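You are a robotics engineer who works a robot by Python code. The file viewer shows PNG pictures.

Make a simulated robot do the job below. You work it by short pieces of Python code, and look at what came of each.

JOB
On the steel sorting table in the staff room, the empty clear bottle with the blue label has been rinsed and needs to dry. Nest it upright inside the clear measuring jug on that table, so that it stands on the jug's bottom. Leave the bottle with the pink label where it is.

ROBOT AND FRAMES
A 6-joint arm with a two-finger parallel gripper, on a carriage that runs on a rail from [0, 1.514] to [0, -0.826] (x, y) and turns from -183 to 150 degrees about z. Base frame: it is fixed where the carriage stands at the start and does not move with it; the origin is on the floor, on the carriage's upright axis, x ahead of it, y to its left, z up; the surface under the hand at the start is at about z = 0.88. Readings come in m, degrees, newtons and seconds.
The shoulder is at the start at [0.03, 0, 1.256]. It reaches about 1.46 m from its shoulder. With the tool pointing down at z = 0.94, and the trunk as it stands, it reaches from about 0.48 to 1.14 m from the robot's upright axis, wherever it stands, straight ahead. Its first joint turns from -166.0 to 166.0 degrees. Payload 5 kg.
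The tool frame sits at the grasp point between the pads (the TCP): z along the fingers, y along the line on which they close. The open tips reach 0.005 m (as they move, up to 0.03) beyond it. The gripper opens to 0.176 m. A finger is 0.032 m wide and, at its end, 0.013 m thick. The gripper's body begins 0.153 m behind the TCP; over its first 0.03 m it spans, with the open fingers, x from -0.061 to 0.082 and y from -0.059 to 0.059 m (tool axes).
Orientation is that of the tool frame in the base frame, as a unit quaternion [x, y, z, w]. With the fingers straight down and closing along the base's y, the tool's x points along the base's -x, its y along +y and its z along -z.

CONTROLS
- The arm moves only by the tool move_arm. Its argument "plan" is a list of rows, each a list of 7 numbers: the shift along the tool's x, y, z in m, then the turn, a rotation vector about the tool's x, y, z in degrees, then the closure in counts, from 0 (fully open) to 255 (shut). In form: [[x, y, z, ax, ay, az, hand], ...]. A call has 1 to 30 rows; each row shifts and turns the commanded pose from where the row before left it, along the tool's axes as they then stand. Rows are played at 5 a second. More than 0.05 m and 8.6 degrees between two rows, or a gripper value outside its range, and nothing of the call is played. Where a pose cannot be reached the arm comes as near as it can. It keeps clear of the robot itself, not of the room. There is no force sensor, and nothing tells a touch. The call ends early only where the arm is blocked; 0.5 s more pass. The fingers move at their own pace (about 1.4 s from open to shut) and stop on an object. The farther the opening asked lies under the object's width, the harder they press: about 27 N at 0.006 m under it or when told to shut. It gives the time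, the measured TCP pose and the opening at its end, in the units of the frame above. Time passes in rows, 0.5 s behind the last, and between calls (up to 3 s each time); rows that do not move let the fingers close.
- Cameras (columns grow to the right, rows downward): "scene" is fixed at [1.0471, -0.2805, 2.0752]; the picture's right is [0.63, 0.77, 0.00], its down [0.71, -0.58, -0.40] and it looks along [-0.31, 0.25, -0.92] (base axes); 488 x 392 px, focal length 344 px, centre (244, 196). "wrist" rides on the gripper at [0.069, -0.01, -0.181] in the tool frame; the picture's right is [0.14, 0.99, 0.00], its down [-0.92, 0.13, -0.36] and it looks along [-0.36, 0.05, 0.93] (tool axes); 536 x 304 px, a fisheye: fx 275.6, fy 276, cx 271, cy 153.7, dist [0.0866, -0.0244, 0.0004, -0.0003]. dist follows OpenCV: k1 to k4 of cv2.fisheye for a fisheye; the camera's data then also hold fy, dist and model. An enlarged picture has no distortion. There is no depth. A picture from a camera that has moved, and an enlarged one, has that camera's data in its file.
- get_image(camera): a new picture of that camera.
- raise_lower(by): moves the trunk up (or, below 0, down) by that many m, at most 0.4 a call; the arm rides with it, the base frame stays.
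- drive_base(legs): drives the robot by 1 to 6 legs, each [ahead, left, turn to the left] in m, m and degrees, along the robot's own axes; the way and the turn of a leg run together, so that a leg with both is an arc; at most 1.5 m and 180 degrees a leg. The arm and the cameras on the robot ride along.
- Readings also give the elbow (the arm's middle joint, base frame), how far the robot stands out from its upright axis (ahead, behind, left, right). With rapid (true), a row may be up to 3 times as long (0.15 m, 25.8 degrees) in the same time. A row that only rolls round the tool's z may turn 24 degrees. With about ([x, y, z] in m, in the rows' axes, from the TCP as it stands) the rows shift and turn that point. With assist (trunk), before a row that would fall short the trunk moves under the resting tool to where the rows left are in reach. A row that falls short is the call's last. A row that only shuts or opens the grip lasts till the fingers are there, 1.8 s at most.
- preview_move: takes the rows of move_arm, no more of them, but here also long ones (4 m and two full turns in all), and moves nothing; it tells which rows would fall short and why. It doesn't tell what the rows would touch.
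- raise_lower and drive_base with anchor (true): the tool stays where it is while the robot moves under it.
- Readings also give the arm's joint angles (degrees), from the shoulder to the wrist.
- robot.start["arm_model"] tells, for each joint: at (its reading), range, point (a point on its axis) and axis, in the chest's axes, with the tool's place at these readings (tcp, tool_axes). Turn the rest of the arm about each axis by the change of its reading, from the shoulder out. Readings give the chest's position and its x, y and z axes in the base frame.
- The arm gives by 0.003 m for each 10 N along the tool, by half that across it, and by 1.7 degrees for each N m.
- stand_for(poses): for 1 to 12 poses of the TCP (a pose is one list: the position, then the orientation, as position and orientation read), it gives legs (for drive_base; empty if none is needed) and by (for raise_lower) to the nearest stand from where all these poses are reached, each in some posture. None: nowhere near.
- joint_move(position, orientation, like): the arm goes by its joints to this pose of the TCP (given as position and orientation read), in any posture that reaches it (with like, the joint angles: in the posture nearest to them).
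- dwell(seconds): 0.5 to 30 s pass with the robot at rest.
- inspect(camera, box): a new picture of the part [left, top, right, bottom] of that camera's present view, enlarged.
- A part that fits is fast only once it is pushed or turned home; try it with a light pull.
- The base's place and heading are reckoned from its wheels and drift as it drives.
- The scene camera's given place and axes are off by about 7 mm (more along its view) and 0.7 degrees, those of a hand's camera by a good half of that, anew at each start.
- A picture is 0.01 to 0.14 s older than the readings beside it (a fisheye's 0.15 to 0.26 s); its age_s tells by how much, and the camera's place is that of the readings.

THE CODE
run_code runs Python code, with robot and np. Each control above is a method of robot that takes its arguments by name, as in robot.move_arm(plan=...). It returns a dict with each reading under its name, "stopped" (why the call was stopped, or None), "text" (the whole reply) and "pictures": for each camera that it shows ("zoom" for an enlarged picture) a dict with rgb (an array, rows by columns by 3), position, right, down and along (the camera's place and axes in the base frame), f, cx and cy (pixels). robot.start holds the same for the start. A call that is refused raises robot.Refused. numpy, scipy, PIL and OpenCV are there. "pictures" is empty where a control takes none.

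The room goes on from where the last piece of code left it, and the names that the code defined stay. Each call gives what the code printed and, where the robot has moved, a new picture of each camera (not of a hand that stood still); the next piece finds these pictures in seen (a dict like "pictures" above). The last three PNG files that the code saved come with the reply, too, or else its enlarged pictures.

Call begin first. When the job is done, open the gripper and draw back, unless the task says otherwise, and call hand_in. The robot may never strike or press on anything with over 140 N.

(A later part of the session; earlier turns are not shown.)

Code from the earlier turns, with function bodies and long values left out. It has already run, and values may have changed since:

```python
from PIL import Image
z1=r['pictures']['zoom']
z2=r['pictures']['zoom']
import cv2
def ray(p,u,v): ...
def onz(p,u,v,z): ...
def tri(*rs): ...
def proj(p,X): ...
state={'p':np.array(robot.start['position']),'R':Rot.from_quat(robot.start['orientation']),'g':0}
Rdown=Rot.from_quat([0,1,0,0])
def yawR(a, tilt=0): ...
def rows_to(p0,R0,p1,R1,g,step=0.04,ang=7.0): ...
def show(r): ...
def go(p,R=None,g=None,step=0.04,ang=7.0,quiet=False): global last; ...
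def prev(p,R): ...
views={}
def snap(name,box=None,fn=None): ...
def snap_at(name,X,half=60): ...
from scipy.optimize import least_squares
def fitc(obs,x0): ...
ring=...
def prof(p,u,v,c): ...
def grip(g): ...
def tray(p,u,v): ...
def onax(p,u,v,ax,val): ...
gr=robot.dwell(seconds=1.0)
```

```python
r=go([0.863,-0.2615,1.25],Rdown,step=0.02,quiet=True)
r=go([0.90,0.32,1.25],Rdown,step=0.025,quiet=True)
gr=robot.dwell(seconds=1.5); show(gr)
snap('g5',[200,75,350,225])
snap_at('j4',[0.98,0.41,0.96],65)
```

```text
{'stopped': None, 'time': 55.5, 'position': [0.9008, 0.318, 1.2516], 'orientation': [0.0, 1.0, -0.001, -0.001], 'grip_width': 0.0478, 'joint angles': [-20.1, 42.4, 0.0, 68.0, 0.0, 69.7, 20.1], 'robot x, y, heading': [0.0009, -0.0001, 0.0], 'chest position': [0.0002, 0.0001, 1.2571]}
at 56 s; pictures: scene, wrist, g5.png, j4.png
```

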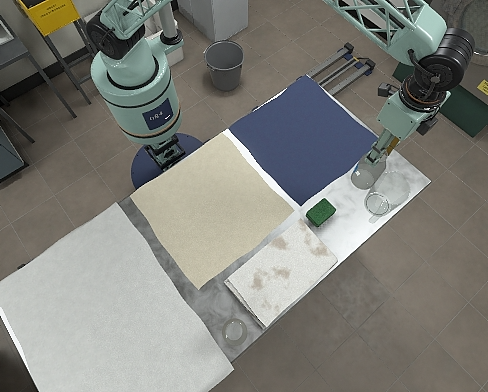

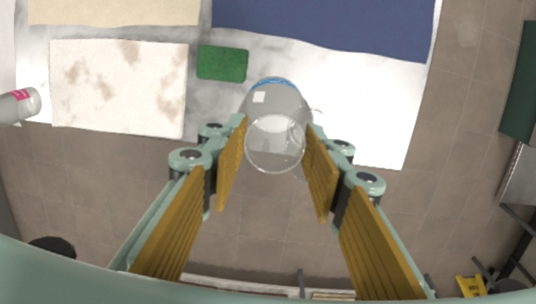

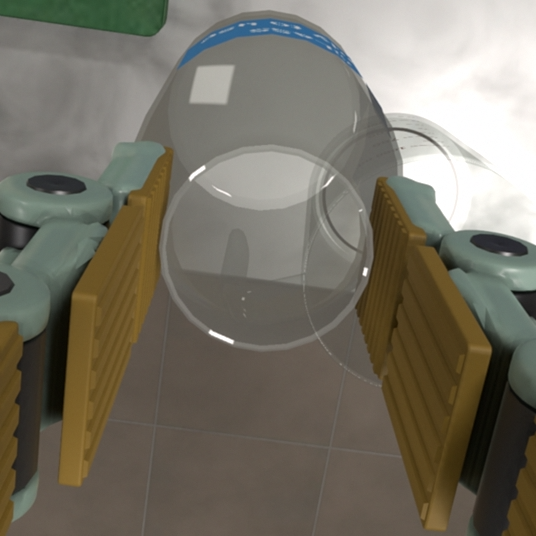

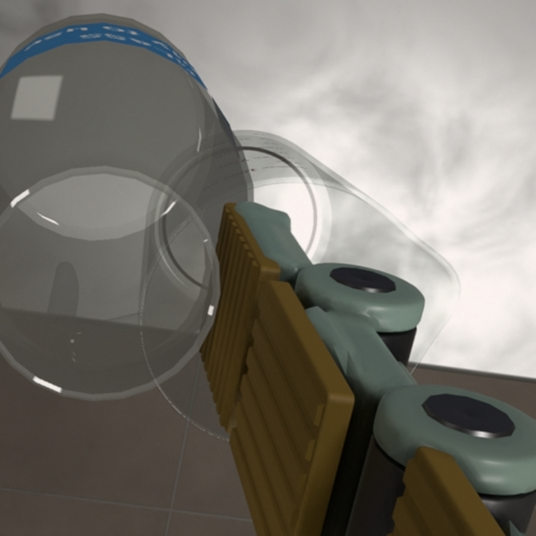

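```python
r=go([0.978,0.411,1.235],Rdown,step=0.02,quiet=True)
gr=robot.dwell(seconds=1.5); show(gr)
snap('j5',[205,30,345,170])
```

```text
{'stopped': None, 'time': 58.9, 'position': [0.9783, 0.4106, 1.2363], 'orientation': [0.0, 1.0, -0.001, 0.0], 'grip_width': 0.0478, 'joint angles': [-23.4, 55.5, 0.0, 42.2, 0.0, 82.4, 23.4], 'robot x, y, heading': [0.0009, -0.0001, 0.0], 'chest position': [0.0002, 0.0001, 1.2571]}
at 59 s; pictures: scene, wrist, j5.png
```

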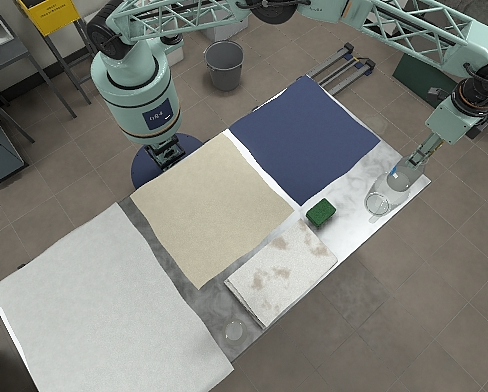

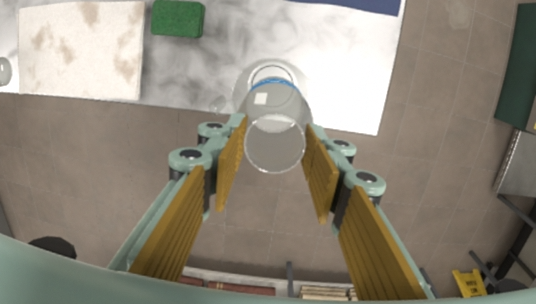

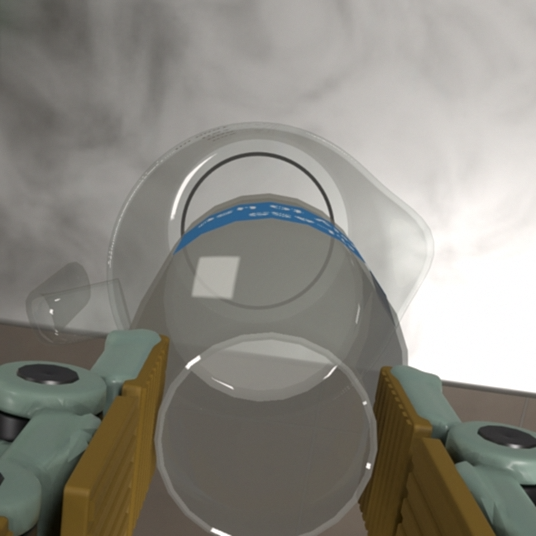

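```python
r5=(views['j5'],[(183,230),(333,230),(258,154),(258,308)])
r4=(views['j4'],[(163,222),(315,218),(245,147)])
print(fitc([r5,r4,ring[0]],[0.98,0.41,0.88,0.04]))
print(fitc([r5,ring[0]],[0.98,0.41,0.88,0.04]))
def fitz(p,pts,z):
    X=np.array([onz(p,u,v,z)[:2] for u,v in pts])
    s=least_squares(lambda x:np.hypot(*(X-x[:2]).T)-x[2],[*X.mean(0),0.04]); return np.round(s.x,4)
for z in (0.872,0.877,0.882): print(z,fitz(*r5,z),fitz(*r4,z),fitz(*ring[0],z))
print('rim',fitz(views['j5'],[(107,270),(130,190),(190,138),(255,121),(320,140)],1.025))
dz=1.2363-1.0492
print('bottle mouth',fitz(views['j5'],[(155,440),(377,440),(266,333),(180,372),(350,366)],1.033+dz))
# base outline, before the lift and now
print('base before',fitz(views['g3'],[(171,110),(265,207),(362,110),(200,180),(330,185)],0.879))
print('base now',fitz(views['j5'],[(166,300),(265,400),(365,300),(200,375),(332,378)],0.879+dz))
```

```text
(array([0.9791, 0.4126, 0.8773, 0.0406]), array([-0.2, -0.3,  0.3, -0.5,  1.3, -1.3,  0.7, -1.3,  1.2, -0.7,  0.8]))
(array([0.9783, 0.4132, 0.8803, 0.0403]), array([ 0.5, -0.9,  0.1, -0. , -0.7,  0.7,  0.1,  0.2]))
0.872 [0.9794 0.4127 0.0408] [0.9799 0.4122 0.041 ] [0.9823 0.4142 0.041 ]
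0.877 [0.9787 0.4125 0.0405] [0.9786 0.4113 0.0406] [0.9798 0.414  0.0406]
0.882 [0.9781 0.4124 0.0401] [0.9773 0.4104 0.0402] [0.9774 0.4138 0.0402]
rim [0.977  0.4094 0.0577]
bottle mouth [0.9778 0.4127 0.0236]
base before [ 0.8644 -0.256   0.0358]
base now [0.9793 0.4148 0.0358]
at 59 s; pictures: none, as the robot has not moved
```

```python
r=go([0.978,0.410,1.15],Rdown,step=0.008,quiet=True)
gr=robot.dwell(seconds=1.5); show(gr)
snap('j6',[205,35,345,175])
r=robot.inspect(camera='scene',box=[350,140,450,230]); Image.fromarray(r['pictures']['zoom']['rgb']).save('a.png')
```

```text
{'stopped': None, 'time': 63.0, 'position': [0.9755, 0.4088, 1.1521], 'orientation': [0.0, 1.0, -0.001, 0.0], 'grip_width': 0.0478, 'joint angles': [-23.4, 56.7, 0.0, 49.8, 0.0, 73.6, 23.4], 'robot x, y, heading': [0.0009, -0.0001, 0.0], 'chest position': [0.0002, 0.0001, 1.2571]}
at 63 s; pictures: scene, wrist, j6.png, a.png
```

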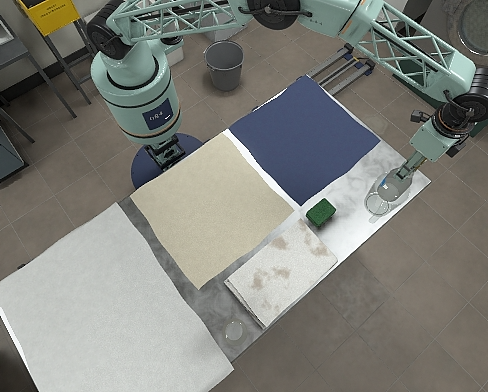

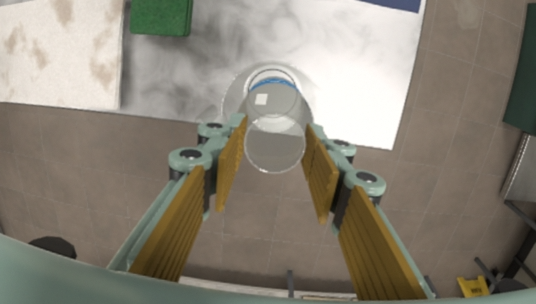

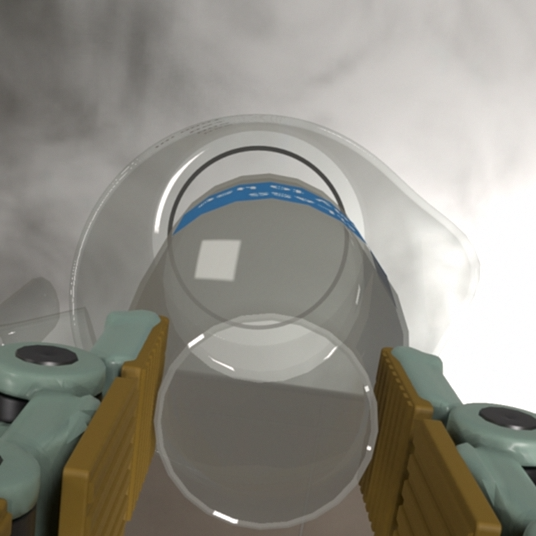

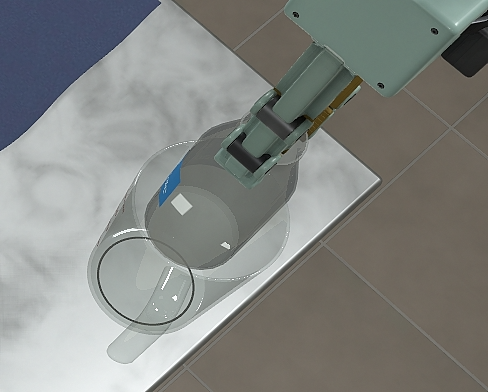

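```python
r6=(views['j6'],[(169,236),(348,236),(259,147),(259,327)])
print(fitz(*r6,0.877), fitc([r6,r5,ring[0]],[0.98,0.41,0.88,0.04]))
dz=1.1521-1.0492
print('base now',fitz(views['j6'],[(166,281),(265,382),(365,281),(200,357),(332,360)],0.879+dz))
r=go([0.979,0.410,1.066],Rdown,step=0.006,quiet=True)
gr=robot.dwell(seconds=1.5); show(gr)
snap('j7',[205,45,345,185])
r=robot.inspect(camera='scene',box=[350,150,440,230]); Image.fromarray(r['pictures']['zoom']['rgb']).save('a.png')
```

```text
[0.9778 0.4125 0.0407] (array([0.9776, 0.4129, 0.8816, 0.0402]), array([ 0.6, -0.2,  0.5, -0.7,  0.3, -0.7, -0.5,  0.5, -0.9,  0.9,  0. ,
        0.2]))
base now [0.9779 0.4147 0.0356]
{'stopped': None, 'time': 67.8, 'position': [0.9792, 0.4083, 1.0675], 'orientation': [0.0, 1.0, -0.001, 0.0], 'grip_width': 0.0478, 'joint angles': [-23.3, 59.7, 0.0, 53.5, 0.0, 66.8, 23.3], 'robot x, y, heading': [0.0009, -0.0001, 0.0], 'chest position': [0.0002, 0.0001, 1.2571]}
at 68 s; pictures: scene, wrist, j7.png, a.png
```

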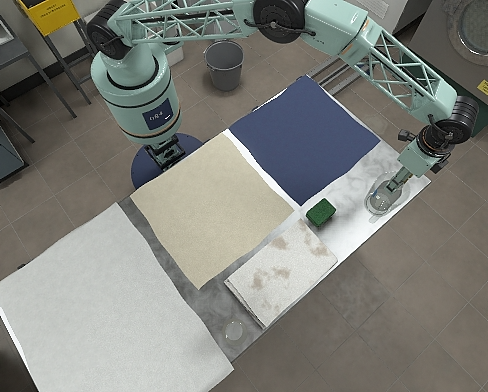

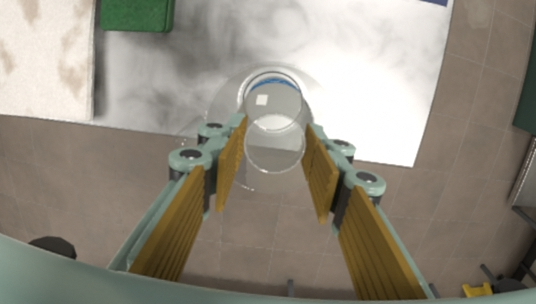

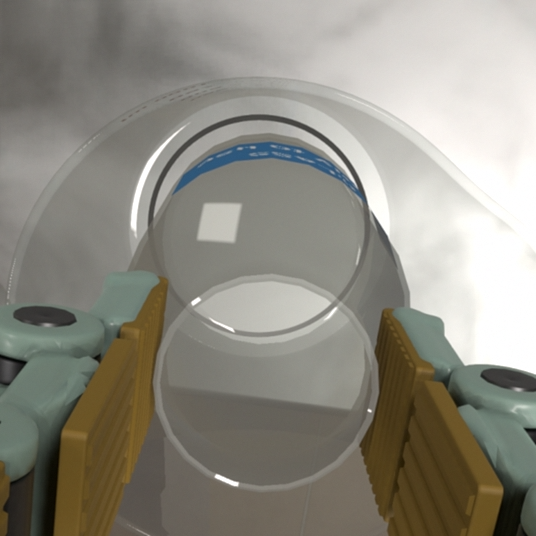

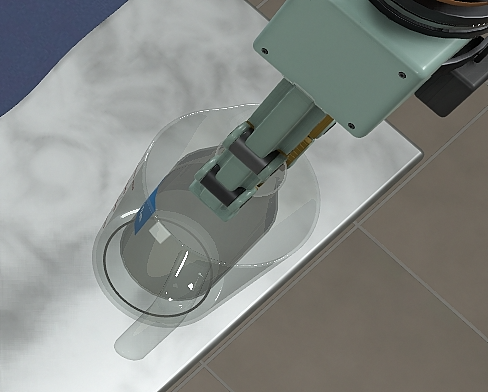

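```python
def gray(p): return cv2.cvtColor(p['rgb'],cv2.COLOR_RGB2GRAY).astype(np.float32)
def shift(a,b,box,m=12):
    l,t,r_,bt=box; T=a[t:bt,l:r_]; S=b[t-m:bt+m,l-m:r_+m]
    c=cv2.matchTemplate(S,T,cv2.TM_CCOEFF_NORMED); _,mx,_,(x,y)=cv2.minMaxLoc(c)
    def sub(u,v,w): return 0.5*(u-w)/(u-2*v+w)
    dx=sub(*c[y,x-1:x+2]) if 0<x<2*m else 0; dy=sub(*c[y-1:y+2,x]) if 0<y<2*m else 0
    return (round(float(x-m+dx),2),round(float(y-m+dy),2),round(mx,2))
def both():
    w=robot.inspect(camera='wrist',box=[205,45,345,185])['pictures']['zoom']
    s=robot.inspect(camera='scene',box=[350,150,440,230])['pictures']['zoom']
    return w,s
w0,s0=both()
def step(z):
    go([0.9785,0.410,z],Rdown,step=0.002,quiet=True)
    r=robot.dwell(seconds=1.0); w,s=both()
    print(z,r['position'],r['grip_width'],r['joint angles'],'wrist label',shift(gray(w0),gray(w),(200,135,330,175)),'mouth',shift(gray(w0),gray(w),(200,465,330,500)),'scene label',shift(gray(s0),gray(s),(130,185,175,248),20),'hand',shift(gray(s0),gray(s),(195,135,265,215),25),'ring',shift(gray(s0),gray(s),(100,280,160,325)))
    return w,s
for z in (1.062,1.060,1.058,1.056,1.054): w,s=step(z)
Image.fromarray(w['rgb']).save('a.png');Image.fromarray(s['rgb']).save('b.png')
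```

```text
1.062 [0.9786, 0.4082, 1.0631] 0.0478 [-23.3, 59.8, 0.0, 54.0, 0.0, 66.4, 23.4] wrist label (-1.35, 0.46, 0.83) mouth (0.0, 0.0, 1.0) scene label (-2.89, 1.15, 0.94) hand (-4.02, 1.78, 0.97) ring (-0.02, 0.02, 0.98)
1.06 [0.978, 0.4108, 1.061] 0.0478 [-23.4, 59.9, 0.0, 53.8, 0.0, 66.4, 23.4] wrist label (-1.42, 0.37, 0.89) mouth (0.02, -0.0, 1.0) scene label (-1.93, 1.4, 0.87) hand (-3.44, 2.61, 0.95) ring (-0.02, 0.02, 0.97)
1.058 [0.979, 0.4084, 1.059] 0.0478 [-23.3, 60.1, 0.0, 53.8, 0.0, 66.2, 23.3] wrist label (0.01, 0.01, 1.0) mouth (0.02, -0.0, 1.0) scene label (0.11, 0.21, 0.79) hand (-4.74, 5.97, 0.96) ring (-0.02, 0.01, 0.95)
1.056 [0.9798, 0.4078, 1.0581] 0.0478 [-23.3, 60.2, 0.0, 53.8, 0.0, 66.1, 23.3] wrist label (0.0, 0.03, 1.0) mouth (0.04, -0.01, 1.0) scene label (-4.1, 5.74, 0.78) hand (-5.58, 7.05, 0.95) ring (-0.02, 0.01, 0.94)
1.054 [0.9791, 0.4081, 1.055] 0.0478 [-23.3, 60.2, 0.0, 54.1, 0.0, 65.9, 23.3] wrist label (-0.92, 0.31, 0.91) mouth (0.02, -0.01, 1.0) scene label (-5.85, 6.44, 0.76) hand (-7.99, 7.91, 0.96) ring (-0.02, 0.01, 0.93)
at 77 s; pictures: scene, wrist, a.png, b.png
```

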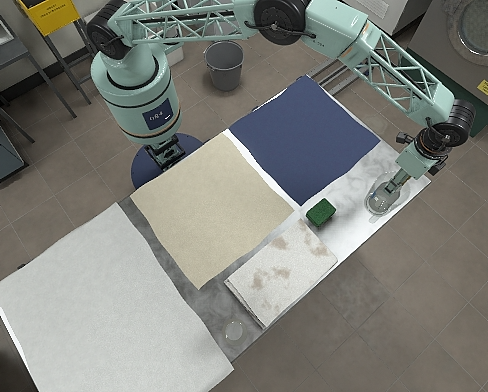

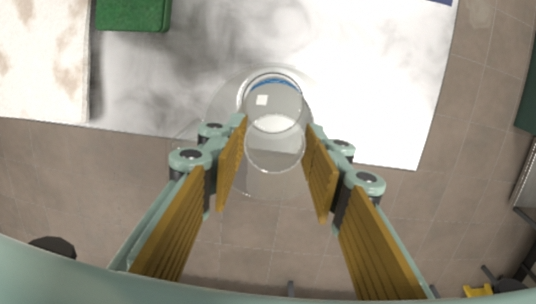

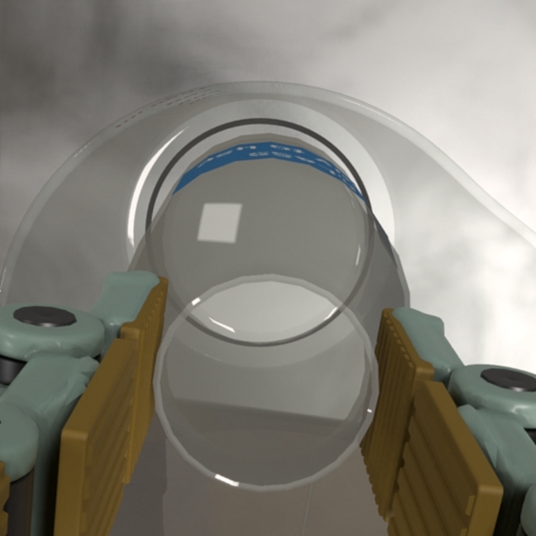

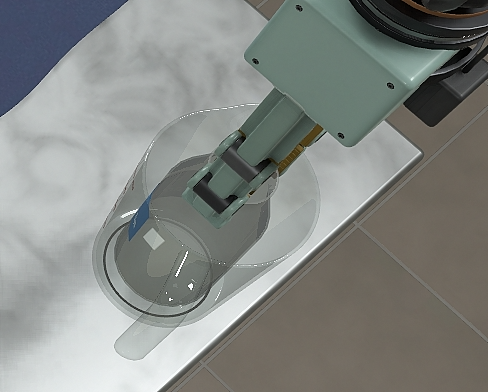

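```python
for z in (1.052,1.050): w,s=step(z)
Image.fromarray(w['rgb']).save('a.png');Image.fromarray(s['rgb']).save('b.png')
```

```text
1.052 [0.9785, 0.4082, 1.0556] 0.0478 [-23.3, 60.2, 0.0, 54.0, 0.0, 65.8, 23.3] wrist label (0.43, -1.05, 0.84) mouth (-0.14, 0.05, 1.0) scene label (-5.97, 6.37, 0.74) hand (-8.14, 8.71, 0.95) ring (-1.07, 0.08, 0.89)
1.05 [0.9787, 0.4081, 1.0555] 0.0478 [-23.3, 60.3, 0.0, 54.0, 0.0, 65.8, 23.3] wrist label (0.71, -1.45, 0.83) mouth (-0.32, 0.11, 0.99) scene label (-6.12, 6.95, 0.68) hand (-7.96, 8.95, 0.96) ring (-2.32, 1.32, 0.88)
at 80 s; pictures: scene, wrist, a.png, b.png
```

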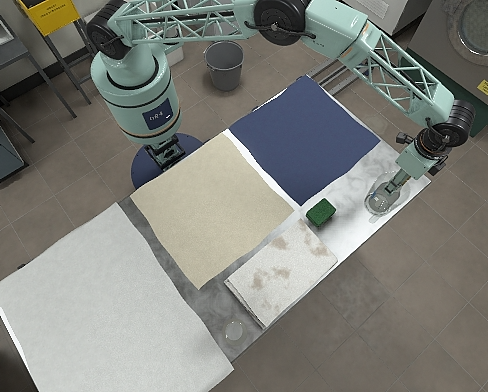

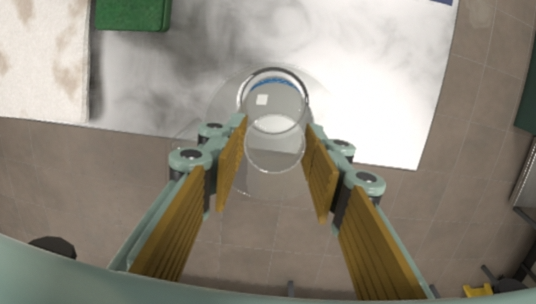

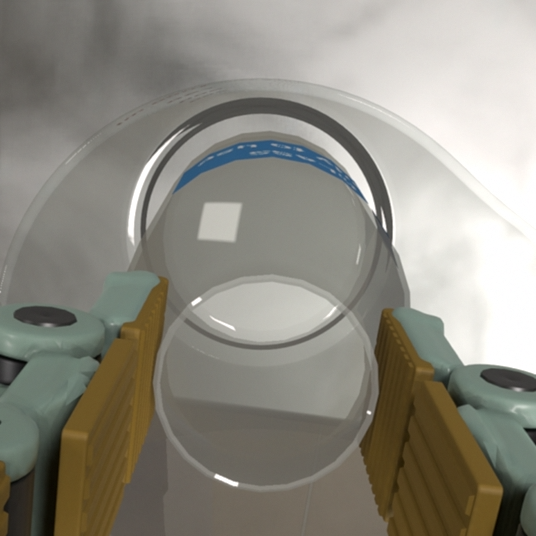

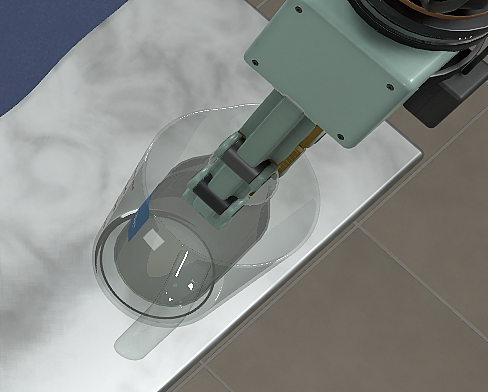

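```python
w,s=step(1.0535)
r=robot.move_arm(plan=[[0,0,0,0,0,0,g] for g in (186,178,170,160,160)]); state['g']=160
gr=robot.dwell(seconds=1.0); show(gr)
w,s=both()
Image.fromarray(w['rgb']).save('a.png');Image.fromarray(s['rgb']).save('b.png')
```

```text
1.0535 [0.9778, 0.4089, 1.0545] 0.0478 [-23.3, 60.2, 0.0, 54.1, 0.0, 65.8, 23.3] wrist label (-0.91, -0.7, 0.71) mouth (-0.12, -0.0, 1.0) scene label (-6.24, 5.07, 0.76) hand (-8.26, 7.54, 0.94) ring (0.12, -0.12, 0.92)
{'stopped': None, 'time': 84.5, 'position': [0.9779, 0.4088, 1.0547], 'orientation': [0.0, 1.0, -0.001, 0.0], 'grip_width': 0.0651, 'joint angles': [-23.3, 60.2, 0.0, 54.1, 0.0, 65.8, 23.3], 'robot x, y, heading': [0.0009, -0.0001, 0.0], 'chest position': [0.0002, 0.0001, 1.2571]}
at 85 s; pictures: scene, wrist, a.png, b.png
```

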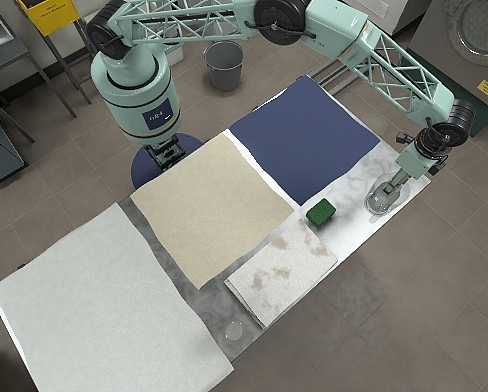

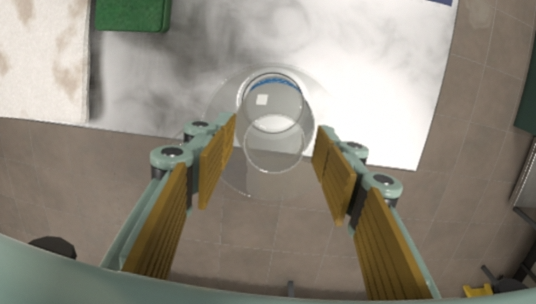

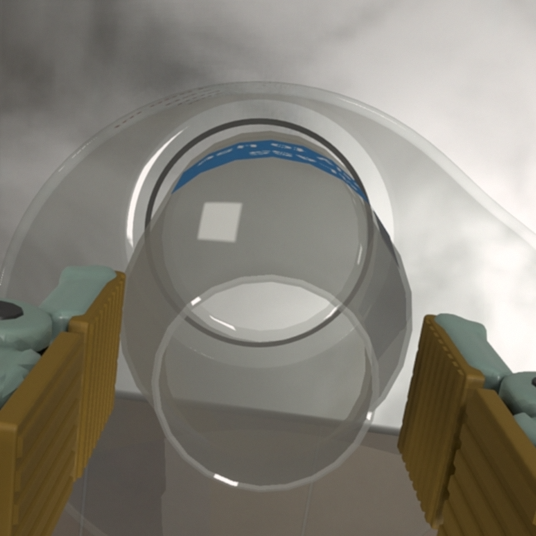

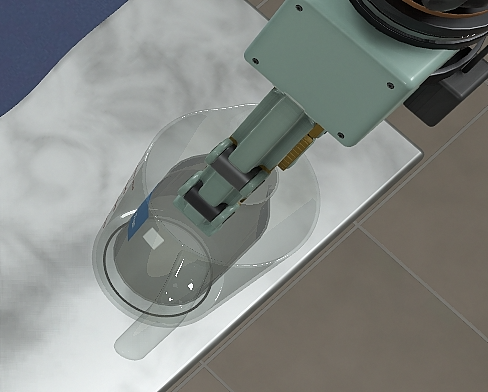

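```python
go([0.9785,0.410,1.10],Rdown,step=0.008,quiet=True)
go([0.9785,0.410,1.20],Rdown,step=0.025,quiet=True)
grip(0)
go([0.72,0.38,1.22],Rdown,quiet=True)
show(robot.dwell(seconds=2.0))
snap_at('end1',[0.98,0.412,0.96],55)
e2=robot.inspect(camera='scene',box=[345,155,435,235])['pictures']['zoom']; Image.fromarray(e2['rgb']).save('a.png')
e1=robot.inspect(camera='scene',box=[185,265,275,360])['pictures']['zoom']; Image.fromarray(e1['rgb']).save('b.png')
print('pink',shift(gray(z1),gray(e1),(205,215,320,338)),'jug handle',shift(gray(z2),gray(e2),(125,290,200,345)))
```

```text
{'stopped': None, 'time': 93.1, 'position': [0.7219, 0.3756, 1.2228], 'orientation': [0.0, 1.0, 0.0, 0.001], 'grip_width': 0.176, 'joint angles': [-28.6, 31.3, 0.0, 93.4, 0.0, 55.3, 28.6], 'robot x, y, heading': [0.0009, -0.0001, 0.0], 'chest position': [0.0002, 0.0001, 1.2571]}
pink (-0.0, -0.0, 1.0) jug handle (-0.05, -0.01, 0.99)
at 93 s; pictures: scene, wrist, end1.png, a.png, b.png
```

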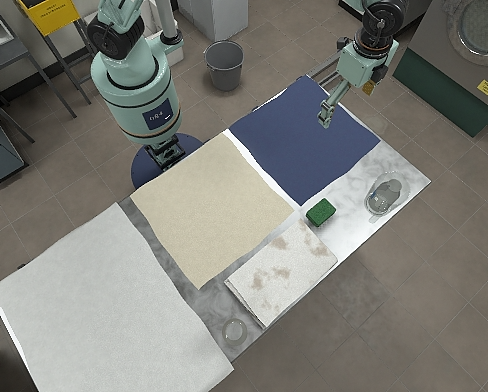

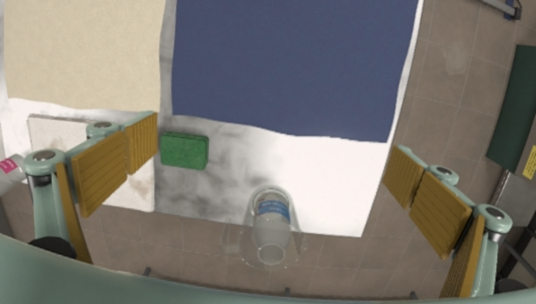

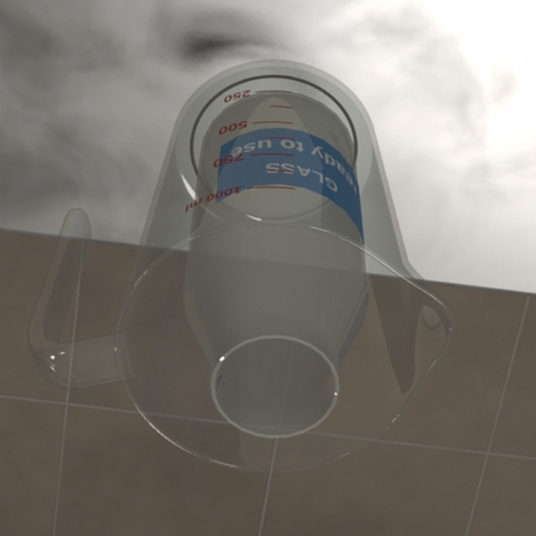

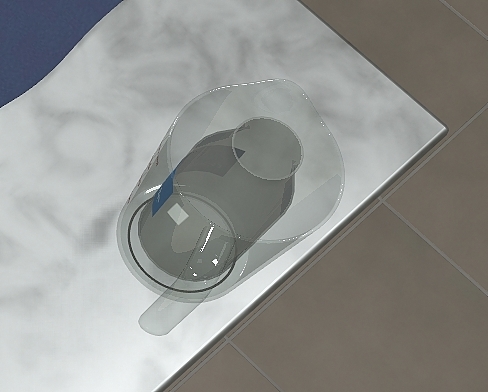

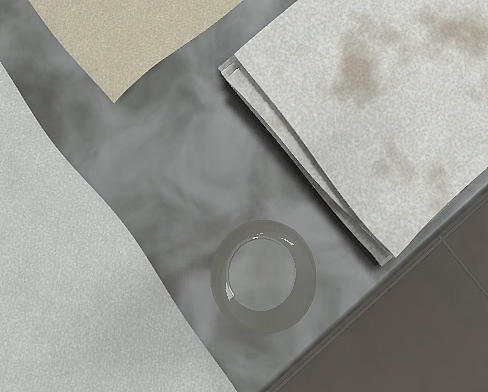

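Request:
hand_in()

```text
Handed in.
```

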